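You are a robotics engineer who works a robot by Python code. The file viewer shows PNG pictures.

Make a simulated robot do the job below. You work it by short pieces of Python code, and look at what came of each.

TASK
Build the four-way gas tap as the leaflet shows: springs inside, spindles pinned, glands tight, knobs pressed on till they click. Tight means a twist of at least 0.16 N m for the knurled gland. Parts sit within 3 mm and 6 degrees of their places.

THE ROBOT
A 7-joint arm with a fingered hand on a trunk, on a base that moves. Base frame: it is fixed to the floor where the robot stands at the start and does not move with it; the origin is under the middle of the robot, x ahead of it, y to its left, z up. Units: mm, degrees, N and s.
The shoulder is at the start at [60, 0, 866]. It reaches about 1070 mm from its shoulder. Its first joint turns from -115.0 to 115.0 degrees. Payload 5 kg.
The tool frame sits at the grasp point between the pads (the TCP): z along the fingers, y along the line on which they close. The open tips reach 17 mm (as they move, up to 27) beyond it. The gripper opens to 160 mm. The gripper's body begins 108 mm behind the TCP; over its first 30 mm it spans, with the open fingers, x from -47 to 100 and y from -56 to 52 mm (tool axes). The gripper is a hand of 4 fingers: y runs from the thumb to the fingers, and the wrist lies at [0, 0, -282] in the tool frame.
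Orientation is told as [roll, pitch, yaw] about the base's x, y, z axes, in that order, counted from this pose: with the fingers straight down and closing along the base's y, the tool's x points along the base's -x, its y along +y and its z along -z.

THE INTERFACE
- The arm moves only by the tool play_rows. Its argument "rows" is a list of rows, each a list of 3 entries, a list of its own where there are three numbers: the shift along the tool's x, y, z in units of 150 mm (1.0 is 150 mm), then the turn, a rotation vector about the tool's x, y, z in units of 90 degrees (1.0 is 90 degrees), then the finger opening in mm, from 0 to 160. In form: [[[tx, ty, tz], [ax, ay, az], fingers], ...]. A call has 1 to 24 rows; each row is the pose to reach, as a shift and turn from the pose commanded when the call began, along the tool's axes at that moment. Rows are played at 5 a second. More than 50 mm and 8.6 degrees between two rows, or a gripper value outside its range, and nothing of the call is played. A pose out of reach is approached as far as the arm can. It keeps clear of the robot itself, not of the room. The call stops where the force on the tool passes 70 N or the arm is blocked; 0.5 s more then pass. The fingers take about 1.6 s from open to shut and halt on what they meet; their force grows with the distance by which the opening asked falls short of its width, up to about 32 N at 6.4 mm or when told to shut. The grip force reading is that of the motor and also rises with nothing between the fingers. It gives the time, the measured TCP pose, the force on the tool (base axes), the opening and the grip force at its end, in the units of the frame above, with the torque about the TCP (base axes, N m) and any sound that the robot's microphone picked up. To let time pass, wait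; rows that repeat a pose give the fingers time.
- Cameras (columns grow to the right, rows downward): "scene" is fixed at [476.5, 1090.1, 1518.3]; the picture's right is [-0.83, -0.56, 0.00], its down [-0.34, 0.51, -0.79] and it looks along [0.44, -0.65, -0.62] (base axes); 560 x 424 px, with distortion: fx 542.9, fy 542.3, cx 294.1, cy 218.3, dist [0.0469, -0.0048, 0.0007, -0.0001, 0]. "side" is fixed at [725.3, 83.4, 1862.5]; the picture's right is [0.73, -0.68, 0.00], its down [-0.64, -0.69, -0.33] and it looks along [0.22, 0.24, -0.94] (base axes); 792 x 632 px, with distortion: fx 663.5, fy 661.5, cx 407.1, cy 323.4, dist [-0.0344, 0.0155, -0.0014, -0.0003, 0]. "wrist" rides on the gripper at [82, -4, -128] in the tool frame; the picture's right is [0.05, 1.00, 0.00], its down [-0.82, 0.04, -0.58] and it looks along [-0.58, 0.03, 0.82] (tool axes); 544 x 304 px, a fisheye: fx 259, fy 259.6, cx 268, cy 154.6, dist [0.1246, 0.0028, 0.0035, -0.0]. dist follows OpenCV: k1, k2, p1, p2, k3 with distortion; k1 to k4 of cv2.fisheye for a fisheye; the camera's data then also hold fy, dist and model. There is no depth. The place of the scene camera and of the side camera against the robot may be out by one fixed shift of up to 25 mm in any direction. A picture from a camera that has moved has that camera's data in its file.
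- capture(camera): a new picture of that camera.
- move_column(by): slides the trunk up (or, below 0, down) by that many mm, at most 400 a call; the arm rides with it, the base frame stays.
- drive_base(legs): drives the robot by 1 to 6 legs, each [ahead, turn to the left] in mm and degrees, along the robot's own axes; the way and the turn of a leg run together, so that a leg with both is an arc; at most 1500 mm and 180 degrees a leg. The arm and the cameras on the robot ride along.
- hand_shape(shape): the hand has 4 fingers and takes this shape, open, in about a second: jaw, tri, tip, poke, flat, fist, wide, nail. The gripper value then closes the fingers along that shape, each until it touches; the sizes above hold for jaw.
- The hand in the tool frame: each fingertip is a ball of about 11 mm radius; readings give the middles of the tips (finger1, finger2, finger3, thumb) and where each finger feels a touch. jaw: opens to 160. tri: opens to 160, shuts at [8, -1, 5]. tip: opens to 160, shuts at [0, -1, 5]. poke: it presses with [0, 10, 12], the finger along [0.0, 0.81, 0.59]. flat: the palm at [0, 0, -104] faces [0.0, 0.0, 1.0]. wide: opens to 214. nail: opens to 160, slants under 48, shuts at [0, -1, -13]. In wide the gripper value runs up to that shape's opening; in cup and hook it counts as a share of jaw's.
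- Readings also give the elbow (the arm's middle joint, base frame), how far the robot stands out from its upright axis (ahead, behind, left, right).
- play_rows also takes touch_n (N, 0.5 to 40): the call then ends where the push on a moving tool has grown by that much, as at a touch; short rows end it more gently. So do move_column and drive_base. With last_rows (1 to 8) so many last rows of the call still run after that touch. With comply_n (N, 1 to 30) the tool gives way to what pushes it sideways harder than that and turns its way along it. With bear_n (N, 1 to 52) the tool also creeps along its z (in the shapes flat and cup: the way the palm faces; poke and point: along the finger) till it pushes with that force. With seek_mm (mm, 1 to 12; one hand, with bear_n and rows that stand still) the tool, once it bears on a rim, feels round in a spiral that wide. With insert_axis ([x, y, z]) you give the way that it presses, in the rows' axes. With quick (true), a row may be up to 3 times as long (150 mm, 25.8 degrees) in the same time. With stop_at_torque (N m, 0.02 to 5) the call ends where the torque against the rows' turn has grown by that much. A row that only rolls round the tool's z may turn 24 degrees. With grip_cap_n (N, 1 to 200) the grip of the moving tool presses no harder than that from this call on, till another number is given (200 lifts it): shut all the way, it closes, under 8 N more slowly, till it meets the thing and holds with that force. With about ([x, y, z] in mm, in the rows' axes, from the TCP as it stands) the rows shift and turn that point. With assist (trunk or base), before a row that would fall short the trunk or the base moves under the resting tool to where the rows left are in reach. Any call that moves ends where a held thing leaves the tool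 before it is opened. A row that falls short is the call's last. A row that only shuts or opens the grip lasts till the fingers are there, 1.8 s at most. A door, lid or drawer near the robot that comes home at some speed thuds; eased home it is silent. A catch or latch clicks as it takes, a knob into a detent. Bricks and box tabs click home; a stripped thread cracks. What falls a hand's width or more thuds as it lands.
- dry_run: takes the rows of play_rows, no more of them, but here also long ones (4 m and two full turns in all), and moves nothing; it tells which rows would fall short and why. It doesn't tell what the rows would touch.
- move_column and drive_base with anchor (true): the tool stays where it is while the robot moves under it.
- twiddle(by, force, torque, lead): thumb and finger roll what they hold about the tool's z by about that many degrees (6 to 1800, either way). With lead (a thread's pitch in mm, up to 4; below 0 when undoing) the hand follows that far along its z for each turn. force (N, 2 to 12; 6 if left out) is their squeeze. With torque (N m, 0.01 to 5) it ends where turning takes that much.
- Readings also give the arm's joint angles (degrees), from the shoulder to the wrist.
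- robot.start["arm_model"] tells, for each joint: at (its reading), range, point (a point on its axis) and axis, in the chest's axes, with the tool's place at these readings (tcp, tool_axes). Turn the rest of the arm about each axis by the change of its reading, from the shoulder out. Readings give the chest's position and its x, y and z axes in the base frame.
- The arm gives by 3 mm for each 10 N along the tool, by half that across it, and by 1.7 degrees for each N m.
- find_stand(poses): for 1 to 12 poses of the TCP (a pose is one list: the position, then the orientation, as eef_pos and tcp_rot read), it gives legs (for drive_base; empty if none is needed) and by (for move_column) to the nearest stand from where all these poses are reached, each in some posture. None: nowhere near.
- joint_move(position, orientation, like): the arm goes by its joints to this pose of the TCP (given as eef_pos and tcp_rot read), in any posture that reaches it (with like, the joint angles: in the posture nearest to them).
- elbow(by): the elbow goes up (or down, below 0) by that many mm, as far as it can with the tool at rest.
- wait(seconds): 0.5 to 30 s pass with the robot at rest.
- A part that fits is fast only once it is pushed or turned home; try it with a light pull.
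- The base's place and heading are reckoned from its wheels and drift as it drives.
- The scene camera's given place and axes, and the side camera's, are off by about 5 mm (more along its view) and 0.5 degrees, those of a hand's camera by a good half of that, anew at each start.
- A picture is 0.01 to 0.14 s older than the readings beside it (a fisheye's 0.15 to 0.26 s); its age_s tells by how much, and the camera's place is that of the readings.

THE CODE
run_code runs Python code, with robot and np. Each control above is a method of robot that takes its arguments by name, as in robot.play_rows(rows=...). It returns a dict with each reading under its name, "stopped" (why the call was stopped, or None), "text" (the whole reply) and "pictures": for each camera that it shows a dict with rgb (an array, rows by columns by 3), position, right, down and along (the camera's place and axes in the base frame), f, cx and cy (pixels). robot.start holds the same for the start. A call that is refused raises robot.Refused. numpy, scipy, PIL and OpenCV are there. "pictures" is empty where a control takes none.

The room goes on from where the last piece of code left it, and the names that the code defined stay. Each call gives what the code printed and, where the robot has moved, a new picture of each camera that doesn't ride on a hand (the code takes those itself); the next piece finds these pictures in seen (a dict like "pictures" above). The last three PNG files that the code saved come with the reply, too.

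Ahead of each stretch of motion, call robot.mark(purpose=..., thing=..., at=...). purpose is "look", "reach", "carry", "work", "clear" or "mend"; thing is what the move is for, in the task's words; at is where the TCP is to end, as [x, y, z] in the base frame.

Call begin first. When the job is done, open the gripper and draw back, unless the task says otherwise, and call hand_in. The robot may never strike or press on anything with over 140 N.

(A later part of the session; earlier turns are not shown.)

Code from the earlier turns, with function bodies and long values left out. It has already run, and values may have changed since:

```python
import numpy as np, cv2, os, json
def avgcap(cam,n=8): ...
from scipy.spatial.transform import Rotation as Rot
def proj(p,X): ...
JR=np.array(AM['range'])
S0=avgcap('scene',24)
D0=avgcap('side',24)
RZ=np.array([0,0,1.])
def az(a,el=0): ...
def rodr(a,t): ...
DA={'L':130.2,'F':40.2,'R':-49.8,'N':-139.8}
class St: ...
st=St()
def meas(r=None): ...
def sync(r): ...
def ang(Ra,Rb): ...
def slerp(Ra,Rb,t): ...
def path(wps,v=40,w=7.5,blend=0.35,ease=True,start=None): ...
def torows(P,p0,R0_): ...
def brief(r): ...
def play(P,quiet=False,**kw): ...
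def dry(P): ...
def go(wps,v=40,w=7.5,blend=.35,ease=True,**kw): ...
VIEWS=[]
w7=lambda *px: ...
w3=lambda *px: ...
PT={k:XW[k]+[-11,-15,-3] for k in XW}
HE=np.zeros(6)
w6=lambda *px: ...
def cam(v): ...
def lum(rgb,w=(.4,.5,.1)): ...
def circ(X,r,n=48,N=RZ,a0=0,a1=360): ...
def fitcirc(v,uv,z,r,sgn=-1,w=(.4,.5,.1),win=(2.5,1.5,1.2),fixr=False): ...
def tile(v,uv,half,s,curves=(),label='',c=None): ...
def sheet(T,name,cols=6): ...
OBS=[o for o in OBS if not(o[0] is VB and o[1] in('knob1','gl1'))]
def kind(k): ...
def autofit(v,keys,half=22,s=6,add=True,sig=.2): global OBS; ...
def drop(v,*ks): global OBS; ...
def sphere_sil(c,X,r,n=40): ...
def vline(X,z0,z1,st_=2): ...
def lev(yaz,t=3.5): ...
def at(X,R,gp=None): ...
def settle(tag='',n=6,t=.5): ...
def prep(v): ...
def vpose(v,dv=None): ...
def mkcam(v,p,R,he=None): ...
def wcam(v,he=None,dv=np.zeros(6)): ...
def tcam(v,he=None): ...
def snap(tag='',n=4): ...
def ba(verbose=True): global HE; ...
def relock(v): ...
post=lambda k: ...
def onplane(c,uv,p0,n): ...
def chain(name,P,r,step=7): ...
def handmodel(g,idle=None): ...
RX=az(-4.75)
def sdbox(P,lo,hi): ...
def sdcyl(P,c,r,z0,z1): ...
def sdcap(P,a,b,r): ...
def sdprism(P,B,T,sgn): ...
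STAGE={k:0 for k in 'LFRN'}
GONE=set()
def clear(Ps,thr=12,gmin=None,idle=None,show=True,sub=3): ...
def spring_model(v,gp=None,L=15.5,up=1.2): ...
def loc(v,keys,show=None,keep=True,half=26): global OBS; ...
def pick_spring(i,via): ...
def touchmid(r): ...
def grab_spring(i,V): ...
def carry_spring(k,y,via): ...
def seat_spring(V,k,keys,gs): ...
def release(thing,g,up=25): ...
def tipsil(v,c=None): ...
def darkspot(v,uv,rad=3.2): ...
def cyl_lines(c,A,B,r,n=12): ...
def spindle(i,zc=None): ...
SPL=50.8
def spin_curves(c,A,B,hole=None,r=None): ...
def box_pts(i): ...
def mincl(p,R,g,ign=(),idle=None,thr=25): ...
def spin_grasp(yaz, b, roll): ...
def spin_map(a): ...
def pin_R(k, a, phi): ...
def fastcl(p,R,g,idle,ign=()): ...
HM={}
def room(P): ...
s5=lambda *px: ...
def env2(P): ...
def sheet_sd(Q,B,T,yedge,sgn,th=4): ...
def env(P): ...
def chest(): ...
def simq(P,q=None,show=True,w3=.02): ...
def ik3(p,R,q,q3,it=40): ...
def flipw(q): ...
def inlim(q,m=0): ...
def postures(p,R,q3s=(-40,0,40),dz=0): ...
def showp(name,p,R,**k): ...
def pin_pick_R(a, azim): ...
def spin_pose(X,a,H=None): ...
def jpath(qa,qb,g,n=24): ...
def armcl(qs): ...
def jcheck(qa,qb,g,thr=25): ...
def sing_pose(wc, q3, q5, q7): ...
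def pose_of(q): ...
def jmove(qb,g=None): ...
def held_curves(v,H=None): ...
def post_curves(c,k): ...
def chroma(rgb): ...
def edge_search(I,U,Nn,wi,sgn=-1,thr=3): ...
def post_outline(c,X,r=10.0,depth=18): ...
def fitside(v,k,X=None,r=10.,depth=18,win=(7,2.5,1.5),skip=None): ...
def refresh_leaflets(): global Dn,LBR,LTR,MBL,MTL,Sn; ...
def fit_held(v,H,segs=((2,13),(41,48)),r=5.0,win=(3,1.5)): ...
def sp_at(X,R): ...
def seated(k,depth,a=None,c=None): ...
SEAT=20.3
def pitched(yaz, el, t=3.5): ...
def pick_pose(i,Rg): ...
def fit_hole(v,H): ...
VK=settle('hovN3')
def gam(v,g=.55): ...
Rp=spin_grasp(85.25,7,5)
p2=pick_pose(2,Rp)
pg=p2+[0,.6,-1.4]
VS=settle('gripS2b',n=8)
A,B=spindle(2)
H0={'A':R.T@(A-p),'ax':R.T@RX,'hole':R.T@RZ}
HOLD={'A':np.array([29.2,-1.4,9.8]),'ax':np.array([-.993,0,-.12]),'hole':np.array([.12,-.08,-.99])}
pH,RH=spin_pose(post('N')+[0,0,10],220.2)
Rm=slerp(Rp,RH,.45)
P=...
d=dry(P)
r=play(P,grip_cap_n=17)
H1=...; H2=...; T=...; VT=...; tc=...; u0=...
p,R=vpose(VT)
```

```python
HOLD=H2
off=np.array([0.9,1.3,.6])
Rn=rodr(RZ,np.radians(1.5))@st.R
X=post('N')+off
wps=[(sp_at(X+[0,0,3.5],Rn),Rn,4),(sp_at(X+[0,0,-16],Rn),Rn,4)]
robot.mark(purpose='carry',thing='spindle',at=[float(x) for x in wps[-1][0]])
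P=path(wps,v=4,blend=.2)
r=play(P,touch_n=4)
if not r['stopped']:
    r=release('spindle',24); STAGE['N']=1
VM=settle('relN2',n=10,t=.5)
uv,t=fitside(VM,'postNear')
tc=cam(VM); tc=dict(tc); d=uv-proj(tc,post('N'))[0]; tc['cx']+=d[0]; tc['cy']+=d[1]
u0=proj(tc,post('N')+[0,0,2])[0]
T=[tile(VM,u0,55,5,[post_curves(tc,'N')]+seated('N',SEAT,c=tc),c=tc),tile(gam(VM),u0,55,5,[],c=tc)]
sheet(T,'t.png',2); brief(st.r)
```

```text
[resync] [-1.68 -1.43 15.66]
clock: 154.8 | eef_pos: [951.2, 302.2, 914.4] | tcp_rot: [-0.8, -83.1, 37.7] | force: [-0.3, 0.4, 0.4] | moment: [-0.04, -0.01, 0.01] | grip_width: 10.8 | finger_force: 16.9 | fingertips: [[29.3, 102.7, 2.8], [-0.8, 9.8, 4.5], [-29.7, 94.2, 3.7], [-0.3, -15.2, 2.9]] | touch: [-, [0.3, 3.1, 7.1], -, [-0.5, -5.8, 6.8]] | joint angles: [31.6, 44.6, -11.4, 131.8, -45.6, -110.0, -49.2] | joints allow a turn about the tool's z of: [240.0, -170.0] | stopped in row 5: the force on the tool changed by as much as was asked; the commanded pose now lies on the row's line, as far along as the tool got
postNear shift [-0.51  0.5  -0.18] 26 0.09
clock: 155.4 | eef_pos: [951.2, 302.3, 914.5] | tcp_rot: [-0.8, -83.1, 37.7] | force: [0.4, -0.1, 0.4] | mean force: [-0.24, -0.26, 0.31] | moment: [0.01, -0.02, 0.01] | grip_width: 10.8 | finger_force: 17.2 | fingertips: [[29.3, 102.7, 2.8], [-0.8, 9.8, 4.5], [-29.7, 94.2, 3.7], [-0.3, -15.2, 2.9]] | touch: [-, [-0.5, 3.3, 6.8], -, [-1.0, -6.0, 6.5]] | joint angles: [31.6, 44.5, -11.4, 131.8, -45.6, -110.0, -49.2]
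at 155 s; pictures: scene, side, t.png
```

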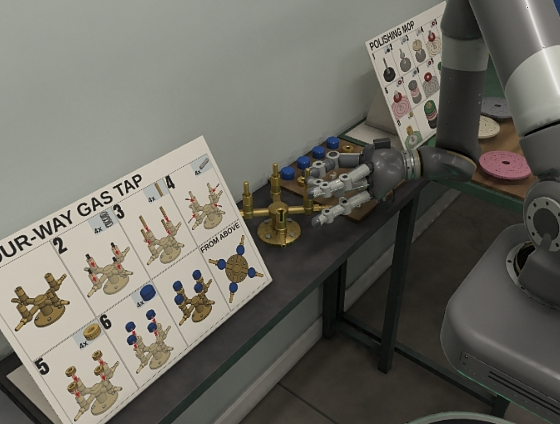

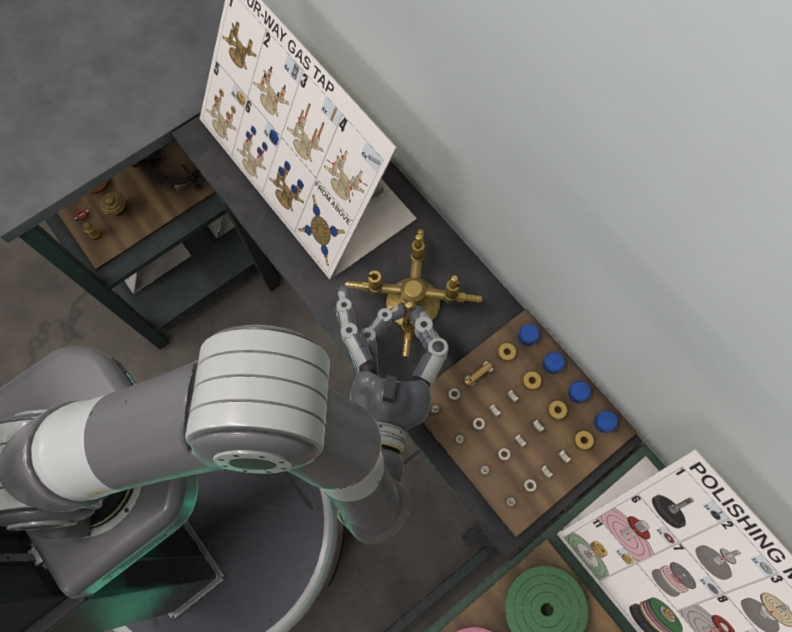

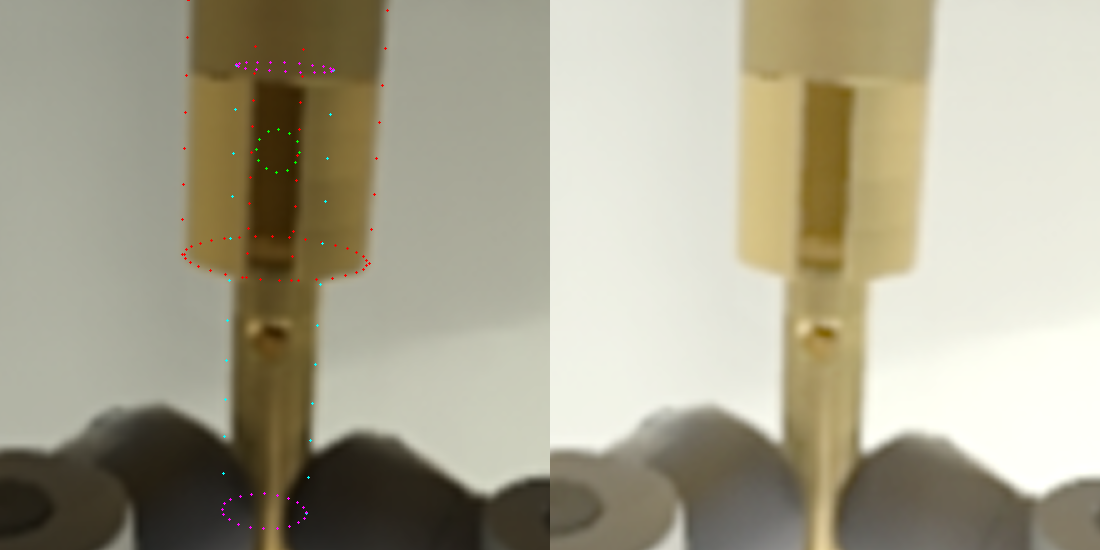

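```python
Sc=avgcap('scene',24); cS=cam(S0)
Dc=avgcap('side',16); cD=cam(D0)
p,R=vpose(VM); A=p+R@HOLD['A']; print('A',A-post('N'))
C=lambda c:[post_curves(c,'N')[:56]]+spin_curves(c,A,A+R@HOLD['ax']*SPL)
T=[tile(Sc,proj(cS,post('N')+[0,0,5])[0],22,12,C(cS),c=cS),tile(gam(Sc),proj(cS,post('N')+[0,0,5])[0],22,12,[],c=cS),tile(Dc,proj(cD,post('N')+[0,0,5])[0],22,12,C(cD),c=cD),tile(gam(Dc),proj(cD,post('N')+[0,0,5])[0],22,12,[],c=cD)]
sheet(T,'t.png',2)
T=[]
for v,H in((VK,{'A': np.array([29.37, -0.53, 11.26]), 'ax': np.array([-0.993,  0.005, -0.12]), 'hole': np.array([ 0.12,  0.28, -0.95])}),(VT,HOLD),(VM,HOLD)):
    tc=tcam(v); T.append(tile(v,proj(tc,[5,-1,8])[0],52,5,spin_curves(tc,H['A'],H['A']+H['ax']*SPL,H['hole']),c=tc))
sheet(T,'l.png',3)
```

```text
A [-0.41 -0.1   0.89]
at 155 s; pictures: t.png, l.png
```

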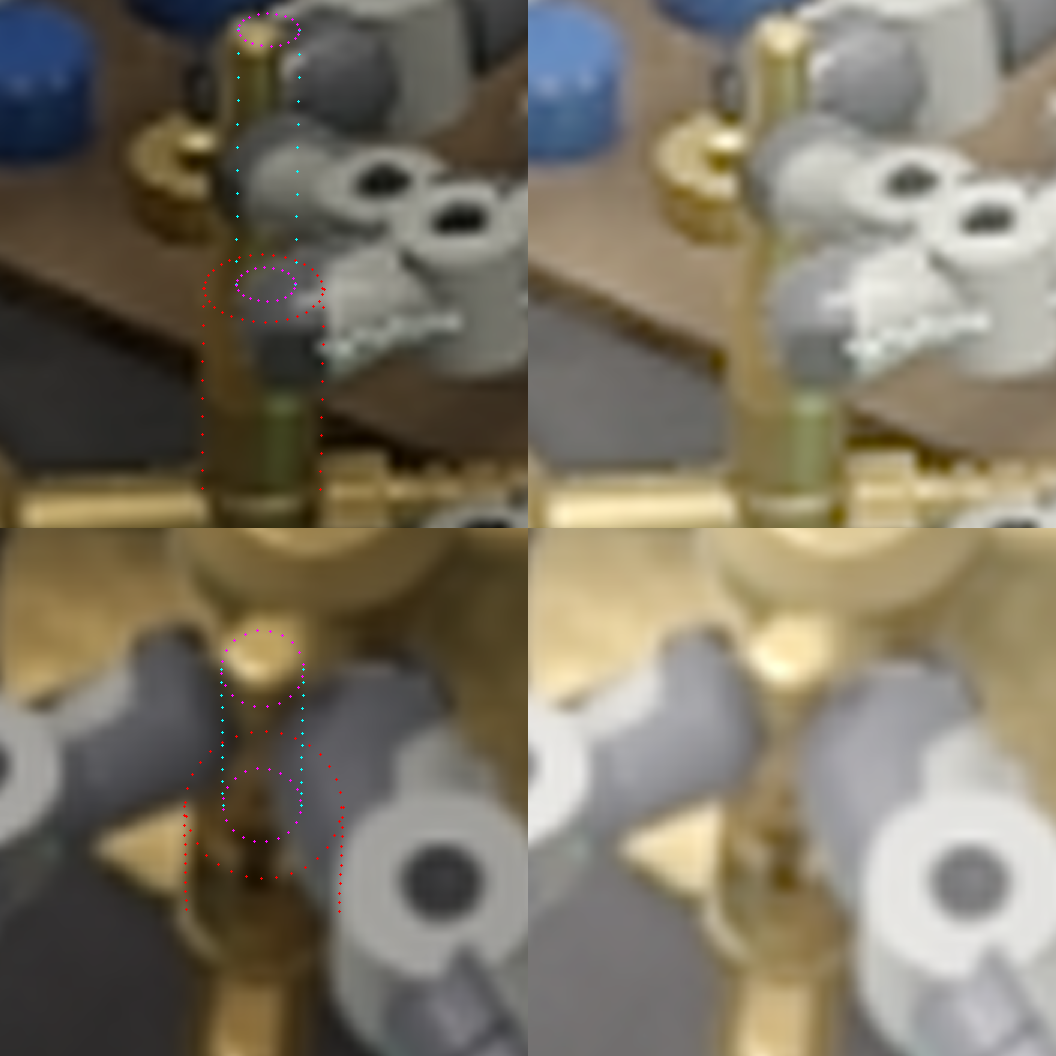

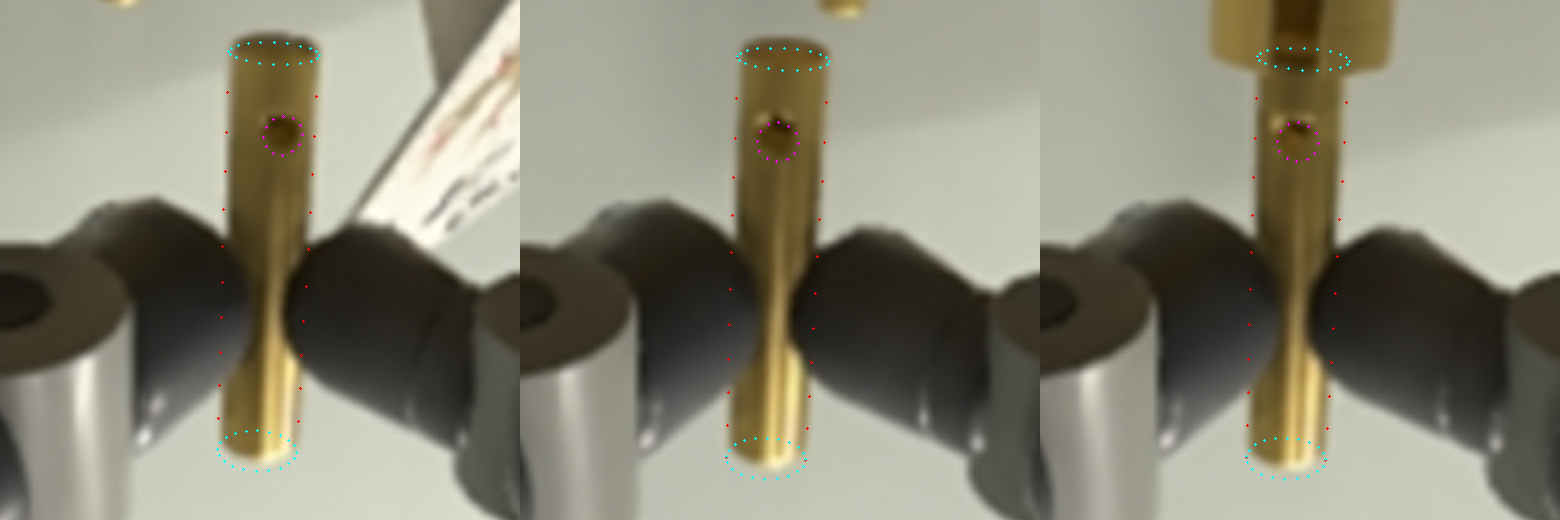

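```python
st.p=np.r_[wps[1][0][:2],st.p[2]]; st.R=Rn
b=-1.4*az(36)
robot.mark(purpose='carry',thing='spindle',at=[float(x) for x in wps[1][0]+b])
P=[(st.p+b+[0,0,.5],Rn,4)]+path([(wps[1][0]+b,Rn,4)],v=4,start=(st.p+b+[0,0,.5],Rn,4))
r=play(P,touch_n=4)
if not r['stopped']:
    r=release('spindle',24); STAGE['N']=1
VM=settle('relN2',n=10,t=.5)
uv,t=fitside(VM,'postNear')
tc=cam(VM); tc=dict(tc); d=uv-proj(tc,post('N'))[0]; tc['cx']+=d[0]; tc['cy']+=d[1]
u0=proj(tc,post('N')+[0,0,2])[0]
T=[tile(VM,u0,55,5,[post_curves(tc,'N')]+seated('N',SEAT,c=tc),c=tc),tile(gam(VM),u0,55,5,[],c=tc)]
sheet(T,'t.png',2); brief(st.r)
```

```text
err [-0.15 -1.4  -0.44] 0.13
clock: 157.0 | eef_pos: [951.6, 301.4, 898.3] | tcp_rot: [-0.6, -83.0, 37.7] | force: [-0.9, -0.7, 0.1] | moment: [-0.04, 0.03, -0.02] | grip_width: 9.2 | finger_force: 16.6 | fingertips: [[29.3, 102.7, 2.8], [0.0, 10.5, 4.4], [-29.7, 94.2, 3.7], [-0.3, -15.2, 2.9]] | touch: [-, [0.4, 2.3, 6.7], -, [0.0, -6.6, 6.4]] | joint angles: [32.1, 47.1, -11.1, 130.8, -45.2, -110.5, -50.5] | joints allow a turn about the tool's z of: [240.0, -160.0]
postNear shift [-0.63 -1.3  -0.32] 27 0.13
clock: 159.0 | eef_pos: [951.9, 301.7, 898.4] | tcp_rot: [-0.6, -83.0, 37.7] | force: [-0.4, 0.5, -0.2] | mean force: [0.04, -0.01, 0.11] | moment: [0.01, 0.04, 0.0] | grip_width: 23.7 | finger_force: 0.2 | fingertips: [[30.8, 124.4, -15.4], [-0.4, 22.6, 6.1], [-29.7, 125.8, -14.8], [-0.5, -24.5, 4.6]] | joint angles: [32.0, 47.1, -11.1, 130.8, -45.2, -110.5, -50.5]
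at 159 s; pictures: scene, side, t.png
```

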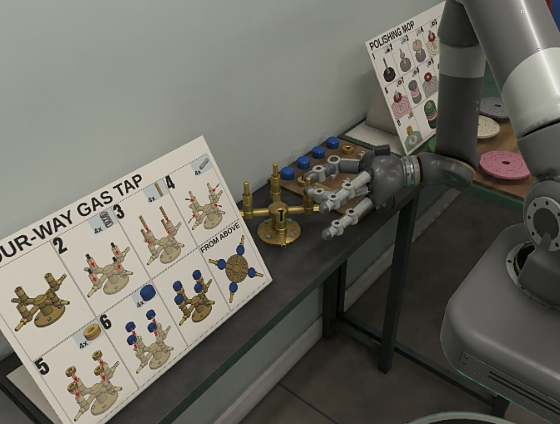

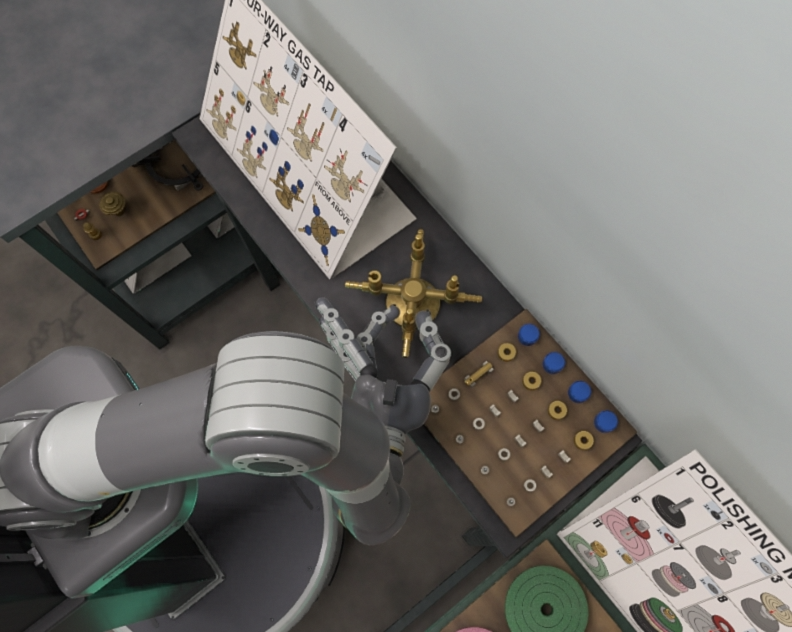

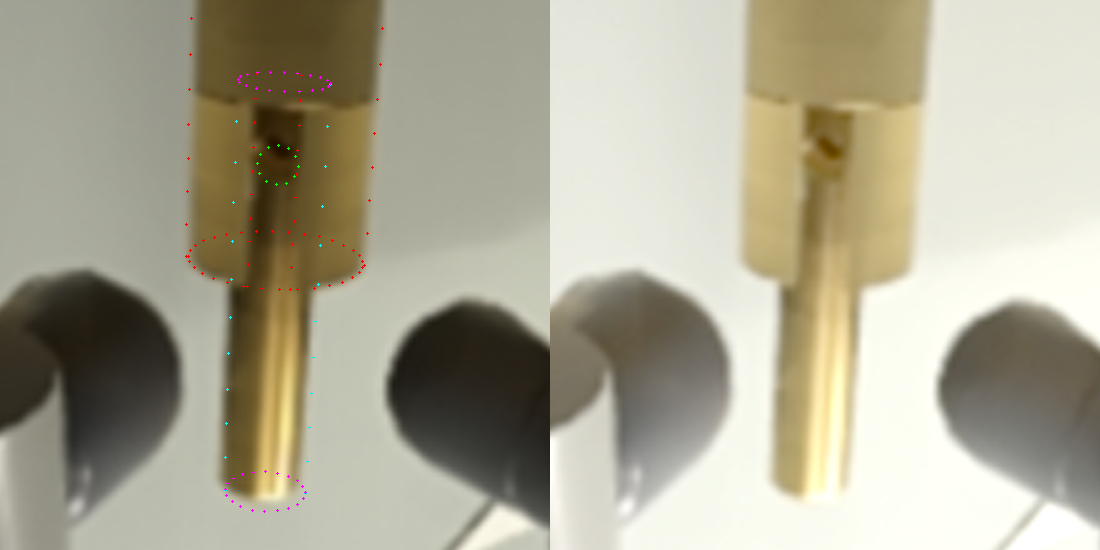

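```python
sheet([tile(gam(VM),proj(tc,post('N')+[0,0,-12]+az(220)*5)[0],14,20,[],c=tc),tile(gam(VT),proj(tcam(VT),HOLD['A']+HOLD['ax']*8+HOLD['hole']*5)[0],14,20,[],c=tc)],'t.png',2)
for b in(0,7,12):
  for roll in(0,3,5):
    Rp1=spin_grasp(265.25,b,roll); p1=pick_pose(1,Rp1)-[0,0,.6]
    A,B=spindle(1); H={'A':Rp1.T@(A-p1),'ax':Rp1.T@RX,'hole':Rp1.T@RZ}
    pL,RL=spin_pose(post('L')-[0,0,16],130.1,H)
    print(b,roll,'pick',mincl(p1,Rp1,10,ign=[('tip','')]),'| place',mincl(pL,RL,10,ign=[('tip','postL')]),np.round(np.degrees(np.arctan2(-RL[1,2],-RL[0,2]))))
Rp1=spin_grasp(265.25,7,4); p1=pick_pose(1,Rp1)-[0,0,.6]
A,B=spindle(1); H={'A':Rp1.T@(A-p1),'ax':Rp1.T@RX,'hole':Rp1.T@RZ}
pL,RL=spin_pose(post('L')-[0,0,16],130.1,H)
showp('pick',p1,Rp1,q3s=(-60,-30,0,30)); showp('L',pL,RL,q3s=(-60,-30,0,30,60)); print(JR)
```

```text
0 0 pick [('idle-board', 4.1), ('idle-table', 8.8), ('idle-cradle2', 9.4)] | place [('thumb-leaflet', 1.2), ('thumb-postL', 16.4), ('fing-postL', 19.7)] 130.0
0 3 pick [('idle-board', 8.9), ('idle-cradle2', 10.8), ('idle-table', 13.5)] | place [('thumb-leaflet', -2.4), ('thumb-postL', 16.3), ('fing-postL', 19.7)] 127.0
0 5 pick [('idle-board', 12.0), ('idle-cradle2', 12.1), ('idle-gland2', 15.6)] | place [('thumb-leaflet', -4.8), ('thumb-postL', 16.2), ('fing-postL', 19.8)] 125.0
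7 0 pick [('idle-board', 0.4), ('idle-table', 5.1), ('idle-cradle2', 10.2)] | place [('thumb-leaflet', 4.2), ('thumb-postL', 17.5), ('fing-postL', 20.5)] 130.0
7 3 pick [('idle-board', 5.2), ('idle-table', 9.9), ('idle-cradle2', 10.9)] | place [('thumb-leaflet', 0.6), ('thumb-postL', 17.4), ('fing-postL', 20.6)] 127.0
7 5 pick [('idle-board', 8.4), ('idle-cradle2', 11.8), ('idle-table', 13.1)] | place [('thumb-leaflet', -1.7), ('thumb-postL', 17.4), ('fing-postL', 20.6)] 125.0
12 0 pick [('idle-board', -2.1), ('idle-table', 2.5), ('idle-gland3', 7.7)] | place [('thumb-leaflet', 6.1), ('thumb-postL', 18.3), ('fing-postL', 21.1)] 130.0
12 3 pick [('idle-board', 2.6), ('idle-table', 7.3), ('cam-wall', 8.2)] | place [('thumb-leaflet', 2.5), ('thumb-postL', 18.2), ('fing-postL', 21.2)] 127.0
12 5 pick [('idle-board', 5.8), ('cam-wall', 8.2), ('idle-table', 10.5)] | place [('thumb-leaflet', 0.1), ('thumb-postL', 18.2), ('fing-postL', 21.3)] 125.0
pick [-23,61,-60,93,29,75,19] [-23,61,-60,93,-109,-75,-119] [-5,47,-30,93,3,61,43] [-5,47,-30,93,-144,-61,-104] [16,43,0,93,-23,59,64] X[16,43,0,93,-172,-59,-85] [38,47,30,93,-51,65,80] X[38,47,30,93,164,-65,-65]
L [-96,80,-60,128,-47,33,-133] [-96,80,-60,128,149,-33,64] [-68,53,-30,128,-98,71,-117] [-68,53,-30,128,121,-71,102] [-39,47,0,128,120,-100,115] [-39,47,0,128,-121,100,-126] [-10,53,30,128,127,-133,131] [-10,53,30,128,-152,133,-147]
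[[-112.  112.]
 [ -18.  155.]
 [-147.  147.]
 [   2.  147.]
 [-164.  164.]
 [-164.  164.]
 [-172.  172.]]
at 159 s; pictures: t.png
```

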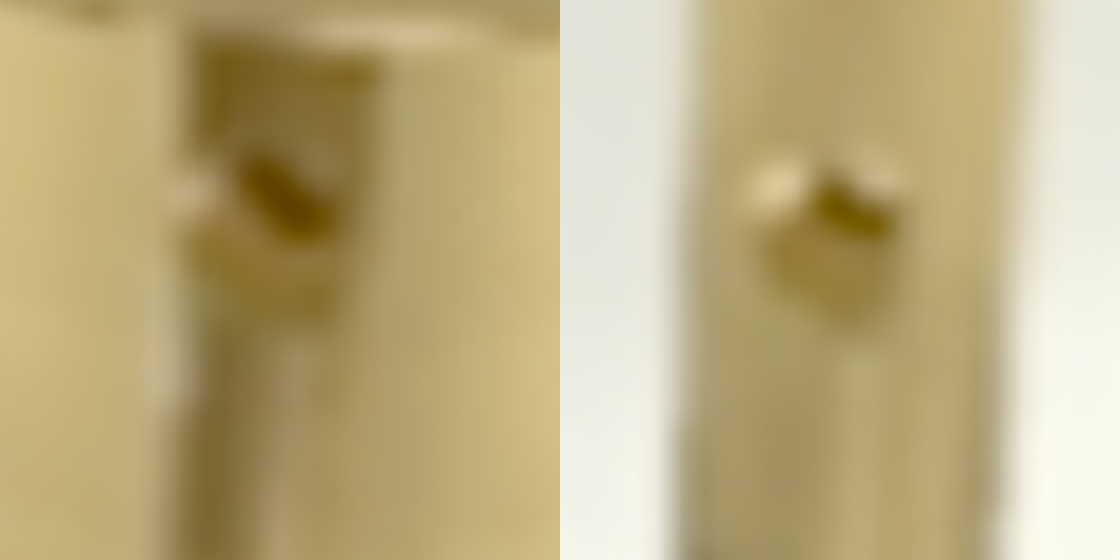

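```python
T=[]
for v in VIEWS:
    if v['tag'] in('sp4 over N','sp4 in N','sp4 released','N regrip','N regripped','sp4 over F','sp4 in F','gripN3'):
        c=cam(v); k='F' if 'F' in v['tag'] else 'N'; p,R=vpose(v)
        print(v['tag'],np.degrees(np.arctan2(R[1,1],R[0,1])),np.degrees(np.arctan2(*(c['position']-post(k))[1::-1]))%360)
        T.append(tile(gam(v,.7),proj(c,post(k)+[0,0,8 if 'over' in v['tag'] else -5])[0],32,6,[],v['tag'],c=c))
sheet(T,'t.png',4)
```

```text
sp4 over N 159.9721559208931 250.3126504846381
sp4 in N 159.98139717659453 249.4140955568697
sp4 released 159.92634325668567 248.9494254357517
N regrip 57.62101310881634 153.0931690913457
N regripped 58.14544399198395 153.5586738065658
sp4 over F -146.7444715552385 309.0071663102639
sp4 in F -146.79080804330354 307.7380003397131
gripN3 125.0613942108735 221.09837123651047
at 159 s; pictures: t.png
```

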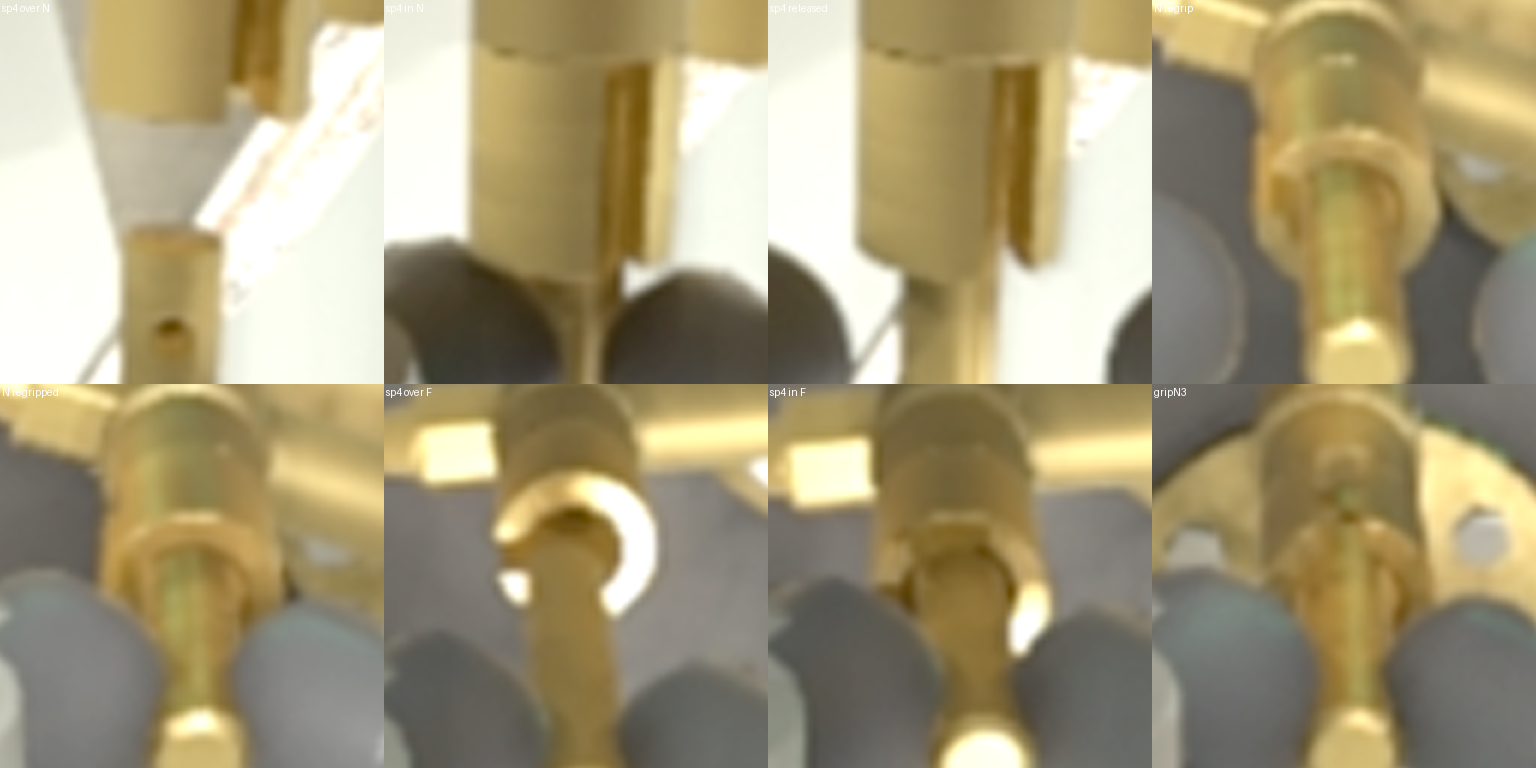

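```python
print(HM.keys())
for g in(4,9,18):
    for idle in(125,90):
        nm,C,r=handmodel(g,[idle]); HM[(g,idle)]=(np.array(nm),C,r)
S_=dict(STAGE); 
for k in STAGE: STAGE[k]=1
G_=set(GONE); GONE.add('spindle1')
HZ=13.0
def pin_pose(k,a,phi,rad,dyaw=0):
    R=rodr(RZ,np.radians(dyaw))@pin_R(k,a,phi); X=post(k)-[0,0,HZ]+az(DA[k]+dyaw)*rad
    return at(X,R),R
def cl_ins(k,a,phi,dyaw=0):
    out=[]
    for rad,idle in((16.5,90),(27,90),(16.5,125),(25,125)):
        p,R=pin_pose(k,a,phi,rad,dyaw); out.append(fastcl(p,R,4,idle,ign=[('tip','post'+k)]))
    return min(out),out
res=[]
for dyaw in(0,5):
  for a in(70,75,80,85,90,95):
    print('F',dyaw,a,[(phi,)+cl_ins('F',a,phi,dyaw)[0] for phi in(-20,-15,-10,-5,0,5,10,15,20)])
for k,As in(('R',(-50,-60,-70,-80,-90)),('L',(35,45,55,65,75,90)),('N',(-35,-45,-60,-90,45))):
  for a in As:
    print(k,a,[(phi,)+cl_ins(k,a,phi)[0] for phi in(-30,-20,-10,0,10,20,30)])
STAGE.update(S_); GONE.discard('spindle1')
```

```text
dict_keys([(4, 125), (4, 90), (12, 125), (12, 90), (18, 125), (18, 90), (34, 125), (34, 90), (44, 125), (44, 90)])
F 0 70 [(-20, -102.1, 'wrist-wall'), (-15, -86.1, 'wrist-wall'), (-10, -69.7, 'wrist-wall'), (-5, -53.1, 'wrist-wall'), (0, -36.3, 'wrist-wall'), (5, -19.5, 'wrist-wall'), (10, -21.8, 'body-leaflet'), (15, -30.5, 'body-leaflet'), (20, -36.5, 'body-leaflet')]
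F 0 75 [(-20, -86.8, 'wrist-wall'), (-15, -70.4, 'wrist-wall'), (-10, -53.5, 'wrist-wall'), (-5, -36.4, 'wrist-wall'), (0, -19.2, 'wrist-wall'), (5, -13.6, 'body-leaflet'), (10, -24.3, 'body-leaflet'), (15, -34.0, 'body-leaflet'), (20, -43.4, 'body-leaflet')]
F 0 80 [(-20, -70.6, 'wrist-wall'), (-15, -53.8, 'wrist-wall'), (-10, -36.7, 'wrist-wall'), (-5, -19.2, 'wrist-wall'), (0, -1.6, 'wrist-wall'), (5, -12.9, 'body-leaflet'), (10, -23.8, 'body-leaflet'), (15, -34.2, 'body-leaflet'), (20, -43.7, 'body-leaflet')]
F 0 85 [(-20, -53.6, 'wrist-wall'), (-15, -36.6, 'wrist-wall'), (-10, -19.3, 'wrist-wall'), (-5, -7.3, 'idle-leaflet'), (0, -4.9, 'idle-leaflet'), (5, -7.9, 'body-leaflet'), (10, -17.8, 'body-leaflet'), (15, -26.7, 'body-leaflet'), (20, -34.6, 'body-leaflet')]
F 0 90 [(-20, -36.0, 'wrist-wall'), (-15, -18.9, 'wrist-wall'), (-10, -12.3, 'idle-leaflet'), (-5, -10.7, 'idle-leaflet'), (0, -9.8, 'idle-leaflet'), (5, -9.5, 'idle-leaflet'), (10, -11.2, 'body-leaflet'), (15, -17.1, 'body-leaflet'), (20, -23.3, 'body-leaflet')]
F 0 95 [(-20, -17.7, 'wrist-wall'), (-15, -15.3, 'idle-leaflet'), (-10, -15.5, 'idle-leaflet'), (-5, -14.3, 'idle-leaflet'), (0, -14.9, 'idle-leaflet'), (5, -14.8, 'idle-leaflet'), (10, -14.0, 'idle-leaflet'), (15, -18.7, 'body-leaflet'), (20, -20.9, 'body-leaflet')]
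F 5 70 [(-20, -99.5, 'wrist-wall'), (-15, -82.1, 'wrist-wall'), (-10, -64.4, 'wrist-wall'), (-5, -46.3, 'wrist-wall'), (0, -28.2, 'wrist-wall'), (5, -17.1, 'body-leaflet'), (10, -27.2, 'body-leaflet'), (15, -36.2, 'body-leaflet'), (20, -42.7, 'body-leaflet')]
F 5 75 [(-20, -85.9, 'wrist-wall'), (-15, -68.1, 'wrist-wall'), (-10, -49.8, 'wrist-wall'), (-5, -31.3, 'wrist-wall'), (0, -12.6, 'wrist-wall'), (5, -18.8, 'body-leaflet'), (10, -29.4, 'body-leaflet'), (15, -39.2, 'body-leaflet'), (20, -47.3, 'body-leaflet')]
F 5 80 [(-20, -71.4, 'wrist-wall'), (-15, -53.2, 'wrist-wall'), (-10, -34.6, 'wrist-wall'), (-5, -15.7, 'wrist-wall'), (0, -10.1, 'idle-leaflet'), (5, -16.6, 'body-leaflet'), (10, -26.8, 'body-leaflet'), (15, -35.9, 'body-leaflet'), (20, -43.5, 'body-leaflet')]
F 5 85 [(-20, -56.1, 'wrist-wall'), (-15, -37.7, 'wrist-wall'), (-10, -18.8, 'wrist-wall'), (-5, -15.3, 'idle-leaflet'), (0, -13.4, 'idle-leaflet'), (5, -11.8, 'idle-leaflet'), (10, -18.7, 'body-leaflet'), (15, -26.4, 'body-leaflet'), (20, -31.9, 'body-leaflet')]
F 5 90 [(-20, -40.0, 'wrist-wall'), (-15, -21.6, 'wrist-wall'), (-10, -16.0, 'idle-leaflet'), (-5, -16.6, 'idle-leaflet'), (0, -16.8, 'idle-leaflet'), (5, -16.9, 'idle-leaflet'), (10, -16.2, 'idle-leaflet'), (15, -18.2, 'body-leaflet'), (20, -20.9, 'body-leaflet')]
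F 5 95 [(-20, -23.4, 'wrist-wall'), (-15, -16.1, 'idle-leaflet'), (-10, -15.9, 'idle-leaflet'), (-5, -16.4, 'idle-leaflet'), (0, -16.8, 'idle-leaflet'), (5, -17.0, 'idle-leaflet'), (10, -16.5, 'idle-leaflet'), (15, -17.6, 'body-leaflet'), (20, -15.9, 'idle-leaflet')]
R -50 [(-30, -28.7, 'cam-wall'), (-20, -43.7, 'wrist-wall'), (-10, -70.1, 'wrist-wall'), (0, -97.4, 'wrist-wall'), (10, -124.8, 'wrist-wall'), (20, -151.3, 'wrist-wall'), (30, -176.2, 'wrist-wall')]
R -60 [(-30, -11.5, 'cam-wall'), (-20, -20.3, 'cam-wall'), (-10, -37.3, 'wrist-wall'), (0, -68.1, 'wrist-wall'), (10, -99.0, 'wrist-wall'), (20, -129.0, 'wrist-wall'), (30, -157.2, 'wrist-wall')]
R -70 [(-30, 7.0, 'idle-cradle1'), (-20, -3.5, 'cam-wall'), (-10, -15.7, 'cam-wall'), (0, -35.7, 'wrist-wall'), (10, -69.3, 'wrist-wall'), (20, -101.8, 'wrist-wall'), (30, -132.3, 'wrist-wall')]
R -80 [(-30, 3.9, 'thumb-postR'), (-20, 7.3, 'thumb-postR'), (-10, 0.7, 'cam-wall'), (0, -14.3, 'cam-wall'), (10, -36.3, 'wrist-wall'), (20, -70.4, 'wrist-wall'), (30, -102.4, 'wrist-wall')]
R -90 [(-30, 0.8, 'thumb-postR'), (-20, 4.6, 'thumb-postR'), (-10, 8.0, 'thumb-postR'), (0, 1.8, 'cam-wall'), (10, -15.3, 'cam-wall'), (20, -35.9, 'wrist-wall'), (30, -68.4, 'wrist-wall')]
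L 35 [(-30, -14.6, 'thumb-leaflet'), (-20, -8.5, 'thumb-leaflet'), (-10, -1.5, 'thumb-leaflet'), (0, 5.8, 'thumb-leaflet'), (10, 13.6, 'tipF-nozL'), (20, 11.3, 'tipF-nozL'), (30, 3.0, 'idle-table')]
L 45 [(-30, -17.4, 'thumb-leaflet'), (-20, -10.4, 'thumb-leaflet'), (-10, -2.3, 'thumb-leaflet'), (0, 6.2, 'thumb-leaflet'), (10, 13.5, 'tipF-nozL'), (20, 11.2, 'tipF-nozL'), (30, 8.8, 'tipF-nozL')]
L 55 [(-30, -16.9, 'thumb-leaflet'), (-20, -13.2, 'thumb-leaflet'), (-10, -4.4, 'thumb-leaflet'), (0, 5.4, 'thumb-leaflet'), (10, 13.4, 'tipF-nozL'), (20, 11.1, 'tipF-nozL'), (30, 8.8, 'tipF-nozL')]
L 65 [(-30, -19.0, 'thumb-leaflet'), (-20, -16.6, 'thumb-leaflet'), (-10, -6.7, 'thumb-leaflet'), (0, 4.7, 'thumb-leaflet'), (10, 12.5, 'thumb-postL'), (20, 11.0, 'tipF-nozL'), (30, 8.7, 'tipF-nozL')]
L 75 [(-30, -17.9, 'thumb-leaflet'), (-20, -16.4, 'thumb-leaflet'), (-10, -5.8, 'thumb-leaflet'), (0, 5.3, 'thumb-leaflet'), (10, 10.7, 'thumb-postL'), (20, 8.8, 'thumb-postL'), (30, 5.6, 'thumb-postL')]
L 90 [(-30, -17.2, 'body-leaflet'), (-20, -9.1, 'thumb-leaflet'), (-10, -4.0, 'thumb-leaflet'), (0, 6.4, 'thumb-leaflet'), (10, 8.1, 'thumb-postL'), (20, 4.6, 'thumb-postL'), (30, 0.8, 'thumb-postL')]
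N -35 [(-30, 3.0, 'idle-table'), (-20, 11.3, 'tipF-nozN'), (-10, 13.6, 'tipF-nozN'), (0, 15.8, 'tipF-nozN'), (10, 14.3, 'tipT-nozN'), (20, 11.9, 'tipT-nozN'), (30, 9.5, 'tipT-nozN')]
N -45 [(-30, 8.9, 'tipF-nozN'), (-20, 11.2, 'tipF-nozN'), (-10, 13.5, 'tipF-nozN'), (0, 15.8, 'tipF-nozN'), (10, 14.4, 'tipT-nozN'), (20, 12.1, 'tipT-nozN'), (30, 9.7, 'tipT-nozN')]
N -60 [(-30, 8.7, 'tipF-nozN'), (-20, 11.1, 'tipF-nozN'), (-10, 13.4, 'tipF-nozN'), (0, 14.6, 'thumb-postN'), (10, 14.6, 'tipT-nozN'), (20, 12.3, 'tipT-nozN'), (30, 9.9, 'tipT-nozN')]
N -90 [(-30, 0.8, 'thumb-postN'), (-20, 4.6, 'thumb-postN'), (-10, 8.1, 'thumb-postN'), (0, 9.0, 'thumb-postN'), (10, 10.6, 'thumb-postN'), (20, 11.4, 'fing-postN'), (30, 6.2, 'fing-postN')]
N 45 [(-30, 9.7, 'tipT-nozN'), (-20, 12.1, 'tipT-nozN'), (-10, 14.4, 'tipT-nozN'), (0, 15.8, 'tipF-nozN'), (10, 13.5, 'tipF-nozN'), (20, 10.7, 'idle-cradle1'), (30, -9.1, 'idle-cradle1')]
at 159 s; pictures: none, as the robot has not moved
```

```python
_hm0=handmodel
SHAPE=['tip']
def handmodel(g,idle=None):
    nm,C,r=_hm0(g,idle)
    if SHAPE[0]=='tri':
        nm=np.array(nm); keep=~((nm=='idle')&(C[:,0]>0)); f=(nm=='tipF')|(nm=='fing')
        n1,C1,r1=_hm0(min(g,0) if (idle and list(idle)==[90]) else g,idle); n1=np.array(n1); f=(n1=='tipF')|(n1=='fing')
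        return list(nm[keep])+['f1']*int(f.sum()),np.r_[C[keep],C1[f]+[30,0,0]],np.r_[r[keep],r1[f]]
    return nm,C,r
def rebuildHM():
    for g in(4,9,12,18,24):
        for idle in(125,90):
            nm,C,r=handmodel(g,[idle]); HM[(g,idle)]=(np.array(nm),C,r)
for b in(0,5,10):
  for roll in(-8,-6,-4,-2,0):
    Rp1=spin_grasp(265.25,b,roll); p1=pick_pose(1,Rp1)-[0,0,.6]
    A,B=spindle(1); H={'A':Rp1.T@(A-p1),'ax':Rp1.T@RX,'hole':Rp1.T@RZ}
    pL,RL=spin_pose(post('L')-[0,0,13],130.1,H)
    print(b,roll,'pick',fastcl(p1,Rp1,18,125,ign=[('tip','')]),fastcl(p1,Rp1,9,90,ign=[('tip','')]),'| place',fastcl(pL,RL,18,125,ign=[('tip','postL')]),np.round(np.degrees(np.arctan2(-RL[1,2],-RL[0,2]))))
SHAPE[0]='tri'; rebuildHM()
for k in STAGE: STAGE[k]=1
GONE.add('spindle1')
for k,As in(('F',(-75,-80,-85,-90,-95)),('R',(-70,-80,-90)),('L',(-45,-60,-75,-90))):
  for a in As:
    print(k,a,[(phi,)+cl_ins(k,a,phi,5 if k=='F' else 0)[0] for phi in(-20,-15,-10,-5,0,5,10,15)])
for a in(-70,-80,-85,-90):
  for i in(1,2,3,4):
    o=[]
    for h in(100,115,130,140,150,160):
        R=pin_pick_R(a,h); p=at(PT[f'pinh{i}']+[0,0,9.3],R); ig=[('tip',f'pin{i}'),('tip',f'cup{i}'),('tip','board'),('tip','table')]
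        o.append((h,)+min(fastcl(p,R,12,125,ig),fastcl(p,R,4,90,ig)))
    print(a,i,o)
STAGE.update(S_); GONE.discard('spindle1'); SHAPE[0]='tip'; rebuildHM()
```

```text
0 -8 pick (-2.4, 'idle-cradle3') (-8.5, 'idle-board') | place (11.2, 'thumb-leaflet') 138.0
0 -6 pick (1.6, 'idle-cradle3') (-5.4, 'idle-board') | place (9.0, 'thumb-leaflet') 136.0
0 -4 pick (5.9, 'idle-cradle3') (-2.2, 'idle-board') | place (6.9, 'thumb-leaflet') 134.0
0 -2 pick (10.2, 'idle-cradle3') (0.9, 'idle-board') | place (4.8, 'thumb-leaflet') 132.0
0 0 pick (14.5, 'idle-cradle3') (4.1, 'idle-board') | place (2.5, 'thumb-leaflet') 130.0
5 -8 pick (-0.8, 'idle-cradle3') (-11.1, 'idle-board') | place (13.1, 'thumb-leaflet') 138.0
5 -6 pick (2.1, 'idle-gland3') (-8.0, 'idle-board') | place (11.0, 'thumb-leaflet') 136.0
5 -4 pick (4.9, 'idle-gland3') (-4.8, 'idle-board') | place (8.8, 'thumb-leaflet') 134.0
5 -2 pick (8.4, 'idle-gland3') (-1.7, 'idle-board') | place (6.7, 'thumb-leaflet') 132.0
5 0 pick (12.1, 'idle-gland3') (1.5, 'idle-board') | place (4.6, 'thumb-leaflet') 130.0
10 -8 pick (-1.6, 'idle-gland3') (-13.7, 'idle-board') | place (14.9, 'thumb-leaflet') 138.0
10 -6 pick (-0.6, 'idle-gland3') (-10.6, 'idle-board') | place (12.7, 'thumb-leaflet') 136.0
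10 -4 pick (1.9, 'idle-gland3') (-7.4, 'idle-board') | place (10.6, 'thumb-leaflet') 134.0
10 -2 pick (5.2, 'idle-gland3') (-4.3, 'idle-board') | place (8.5, 'thumb-leaflet') 132.0
10 0 pick (9.0, 'idle-gland3') (-1.1, 'idle-board') | place (6.4, 'thumb-leaflet') 130.0
F -75 [(-20, -87.2, 'wrist-wall'), (-15, -69.4, 'wrist-wall'), (-10, -51.2, 'wrist-wall'), (-5, -32.6, 'wrist-wall'), (0, -14.0, 'wrist-wall'), (5, -17.2, 'body-leaflet'), (10, -27.9, 'body-leaflet'), (15, -37.8, 'body-leaflet')]
F -80 [(-20, -72.7, 'wrist-wall'), (-15, -54.5, 'wrist-wall'), (-10, -35.9, 'wrist-wall'), (-5, -17.0, 'wrist-wall'), (0, -4.1, 'body-leaflet'), (5, -15.0, 'body-leaflet'), (10, -25.4, 'body-leaflet'), (15, -34.7, 'body-leaflet')]
F -85 [(-20, -57.4, 'wrist-wall'), (-15, -39.0, 'wrist-wall'), (-10, -20.2, 'wrist-wall'), (-5, -3.8, 'idle-wall'), (0, -2.6, 'idle-wall'), (5, -8.6, 'body-leaflet'), (10, -17.5, 'body-leaflet'), (15, -25.4, 'body-leaflet')]
F -90 [(-20, -41.3, 'wrist-wall'), (-15, -22.9, 'wrist-wall'), (-10, -5.4, 'cam-wall'), (-5, -2.4, 'idle-wall'), (0, -1.4, 'idle-wall'), (5, 0.2, 'body-leaflet'), (10, -7.8, 'body-leaflet'), (15, -14.6, 'body-leaflet')]
F -95 [(-20, -24.7, 'wrist-wall'), (-15, -7.9, 'cam-wall'), (-10, -1.2, 'idle-wall'), (-5, -1.1, 'idle-wall'), (0, -0.3, 'idle-wall'), (5, 1.2, 'idle-wall'), (10, 2.7, 'body-leaflet'), (15, -3.7, 'cam-leaflet')]
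R -70 [(-20, -3.5, 'cam-wall'), (-15, -9.5, 'cam-wall'), (-10, -15.7, 'cam-wall'), (-5, -21.9, 'cam-wall'), (0, -35.7, 'wrist-wall'), (5, -52.6, 'wrist-wall'), (10, -69.3, 'wrist-wall'), (15, -85.7, 'wrist-wall')]
R -80 [(-20, 5.6, 'f1-nozR'), (-15, 6.7, 'f1-nozR'), (-10, 0.7, 'cam-wall'), (-5, -6.8, 'cam-wall'), (0, -14.3, 'cam-wall'), (5, -21.9, 'cam-wall'), (10, -36.3, 'wrist-wall'), (15, -53.6, 'wrist-wall')]
R -90 [(-20, 4.6, 'thumb-postR'), (-15, 6.6, 'thumb-postR'), (-10, 8.0, 'thumb-postR'), (-5, 8.5, 'thumb-postR'), (0, 1.8, 'cam-wall'), (5, -6.8, 'cam-wall'), (10, -15.3, 'cam-wall'), (15, -23.6, 'cam-wall')]
L -45 [(-20, -14.8, 'idle-leaflet'), (-15, -14.8, 'idle-leaflet'), (-10, -15.6, 'idle-leaflet'), (-5, -15.5, 'idle-leaflet'), (0, -15.1, 'idle-leaflet'), (5, -15.0, 'idle-leaflet'), (10, -14.7, 'idle-leaflet'), (15, -14.0, 'idle-leaflet')]
L -60 [(-20, -15.9, 'idle-leaflet'), (-15, -16.2, 'idle-leaflet'), (-10, -17.0, 'idle-leaflet'), (-5, -16.6, 'idle-leaflet'), (0, -16.2, 'idle-leaflet'), (5, -15.8, 'idle-leaflet'), (10, -15.2, 'idle-leaflet'), (15, -14.4, 'idle-leaflet')]
L -75 [(-20, -13.8, 'idle-leaflet'), (-15, -12.7, 'idle-leaflet'), (-10, -11.0, 'idle-leaflet'), (-5, -11.4, 'idle-leaflet'), (0, -9.9, 'idle-leaflet'), (5, -8.1, 'idle-leaflet'), (10, -6.2, 'idle-leaflet'), (15, -4.4, 'idle-leaflet')]
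L -90 [(-20, -5.2, 'f1-leaflet'), (-15, -1.5, 'fing-leaflet'), (-10, 2.6, 'fing-leaflet'), (-5, 7.7, 'fing-leaflet'), (0, 7.9, 'idle-leaflet'), (5, 8.3, 'idle-leaflet'), (10, 8.0, 'idle-leaflet'), (15, 7.4, 'idle-leaflet')]
-70 1 [(100, -21.3, 'thumb-nozN'), (115, -14.2, 'thumb-nozN'), (130, -3.5, 'thumb-nozN'), (140, -8.0, 'idle-table'), (150, -19.6, 'idle-table'), (160, -19.6, 'idle-table')]
-70 2 [(100, -4.3, 'body-nozN'), (115, 4.3, 'box-table'), (130, -2.7, 'thumb-pin1'), (140, -7.8, 'idle-table'), (150, -19.6, 'idle-table'), (160, -19.6, 'idle-table')]
-70 3 [(100, -2.0, 'box-board'), (115, 4.3, 'box-table'), (130, -2.5, 'thumb-pin2'), (140, -8.0, 'idle-table'), (150, -19.6, 'idle-table'), (160, -19.6, 'idle-table')]
-70 4 [(100, -2.0, 'box-board'), (115, 4.3, 'box-table'), (130, -14.0, 'idle-green'), (140, -21.1, 'idle-green'), (150, -21.1, 'idle-green'), (160, -23.2, 'idle-wheels')]
-80 1 [(100, -22.4, 'box-table'), (115, -6.4, 'box-table'), (130, -0.6, 'idle-table'), (140, -12.2, 'idle-table'), (150, -20.9, 'idle-table'), (160, -20.9, 'idle-table')]
-80 2 [(100, -22.4, 'box-table'), (115, -6.2, 'box-table'), (130, -9.6, 'thumb-pin1'), (140, -12.0, 'idle-table'), (150, -20.9, 'idle-table'), (160, -20.9, 'idle-table')]
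-80 3 [(100, -22.4, 'box-table'), (115, -6.3, 'box-table'), (130, -9.5, 'thumb-pin2'), (140, -12.1, 'idle-table'), (150, -20.9, 'idle-table'), (160, -20.9, 'idle-table')]
-80 4 [(100, -22.4, 'box-table'), (115, -6.2, 'box-table'), (130, -18.7, 'idle-green'), (140, -22.4, 'idle-green'), (150, -22.4, 'idle-green'), (160, -22.4, 'idle-green')]
-85 1 [(100, -28.3, 'box-table'), (115, -14.1, 'body-table'), (130, -2.4, 'idle-table'), (140, -14.3, 'idle-table'), (150, -21.2, 'idle-table'), (160, -21.2, 'idle-table')]
-85 2 [(100, -28.3, 'box-table'), (115, -14.0, 'body-table'), (130, -12.9, 'thumb-pin1'), (140, -14.1, 'idle-table'), (150, -21.1, 'idle-table'), (160, -21.2, 'idle-table')]
-85 3 [(100, -28.3, 'box-table'), (115, -14.1, 'body-table'), (130, -12.8, 'thumb-pin2'), (140, -14.2, 'idle-table'), (150, -21.2, 'idle-table'), (160, -21.2, 'idle-table')]
-85 4 [(100, -28.3, 'box-table'), (115, -14.0, 'body-table'), (130, -20.8, 'idle-green'), (140, -22.7, 'idle-green'), (150, -22.7, 'idle-green'), (160, -22.8, 'idle-green')]
-90 1 [(100, -30.2, 'body-table'), (115, -24.8, 'body-table'), (130, -4.3, 'idle-table'), (140, -16.4, 'idle-table'), (150, -22.0, 'idle-table'), (160, -22.9, 'idle-table')]
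-90 2 [(100, -30.2, 'body-table'), (115, -24.7, 'body-table'), (130, -14.1, 'thumb-pin1'), (140, -16.3, 'idle-table'), (150, -22.0, 'idle-table'), (160, -22.9, 'idle-table')]
-90 3 [(100, -31.6, 'body-board'), (115, -24.8, 'body-table'), (130, -13.9, 'thumb-pin2'), (140, -16.4, 'idle-table'), (150, -22.0, 'idle-table'), (160, -22.9, 'idle-table')]
-90 4 [(100, -31.6, 'body-board'), (115, -24.7, 'body-table'), (130, -22.7, 'idle-green'), (140, -24.4, 'idle-green'), (150, -25.5, 'idle-green'), (160, -26.4, 'idle-green')]
at 159 s; pictures: none, as the robot has not moved
```

```python
Rp1=spin_grasp(265.25,7,-1); p1=pick_pose(1,Rp1)-[0,0,1.2]; print(p1,mincl(p1,Rp1,18,ign=[('tip','spindle1')]))
back=(st.p-st.R[:,2]*30+[0,0,4],st.R,26)
Ra=pitched(165,50); Rb=pitched(225,85)
P=path([back,(np.array([925,235,905.]),Ra,24),(np.array([975,185,880.]),Rb,22),(p1+[0,0,38],slerp(Rb,Rp1,.9),19),(p1+[0,0,20],Rp1,18)])
clear(P,thr=18); print(len(P),dry(P)); Q=simq(P)
```

```text
[998.32 175.98 809.61] [('idle-board', -1.7), ('idle-table', 2.9), ('tipF-board', 3.1)]
clear: tipT-postN 7.2@0, tipF-postN 9.2@0, tipF-spindle1 12.8@24, tipT-spindle1 14.5@24, idle-cradle2 16.9@24, tipF-cradle1 17.1@24
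25 every row is in reach
fingertips at the last pose, as now bent (base frame): [[1019.0, 48.0, 840.0], [995.0, 153.0, 824.0], [960.0, 53.0, 847.0], [999.0, 199.0, 827.0]]
0 [41, 46, -4, 131, -53, -104, -54, 0]
3 [40, 38, -7, 123, -77, -91, -47, 0]
6 [30, 35, -12, 112, -97, -88, -35, 0]
9 [14, 37, -26, 102, -106, -92, -33, 0]
12 [-3, 43, -43, 97, -106, -94, -45, 0]
15 [-16, 50, -58, 95, -105, -92, -62, 0]
18 [-25, 56, -67, 96, -104, -86, -83, 0]
21 [-23, 58, -64, 93, -104, -85, -104, 0]
24 [-21, 61, -62, 91, -103, -83, -120, 0]
at 159 s; pictures: scene, side
```

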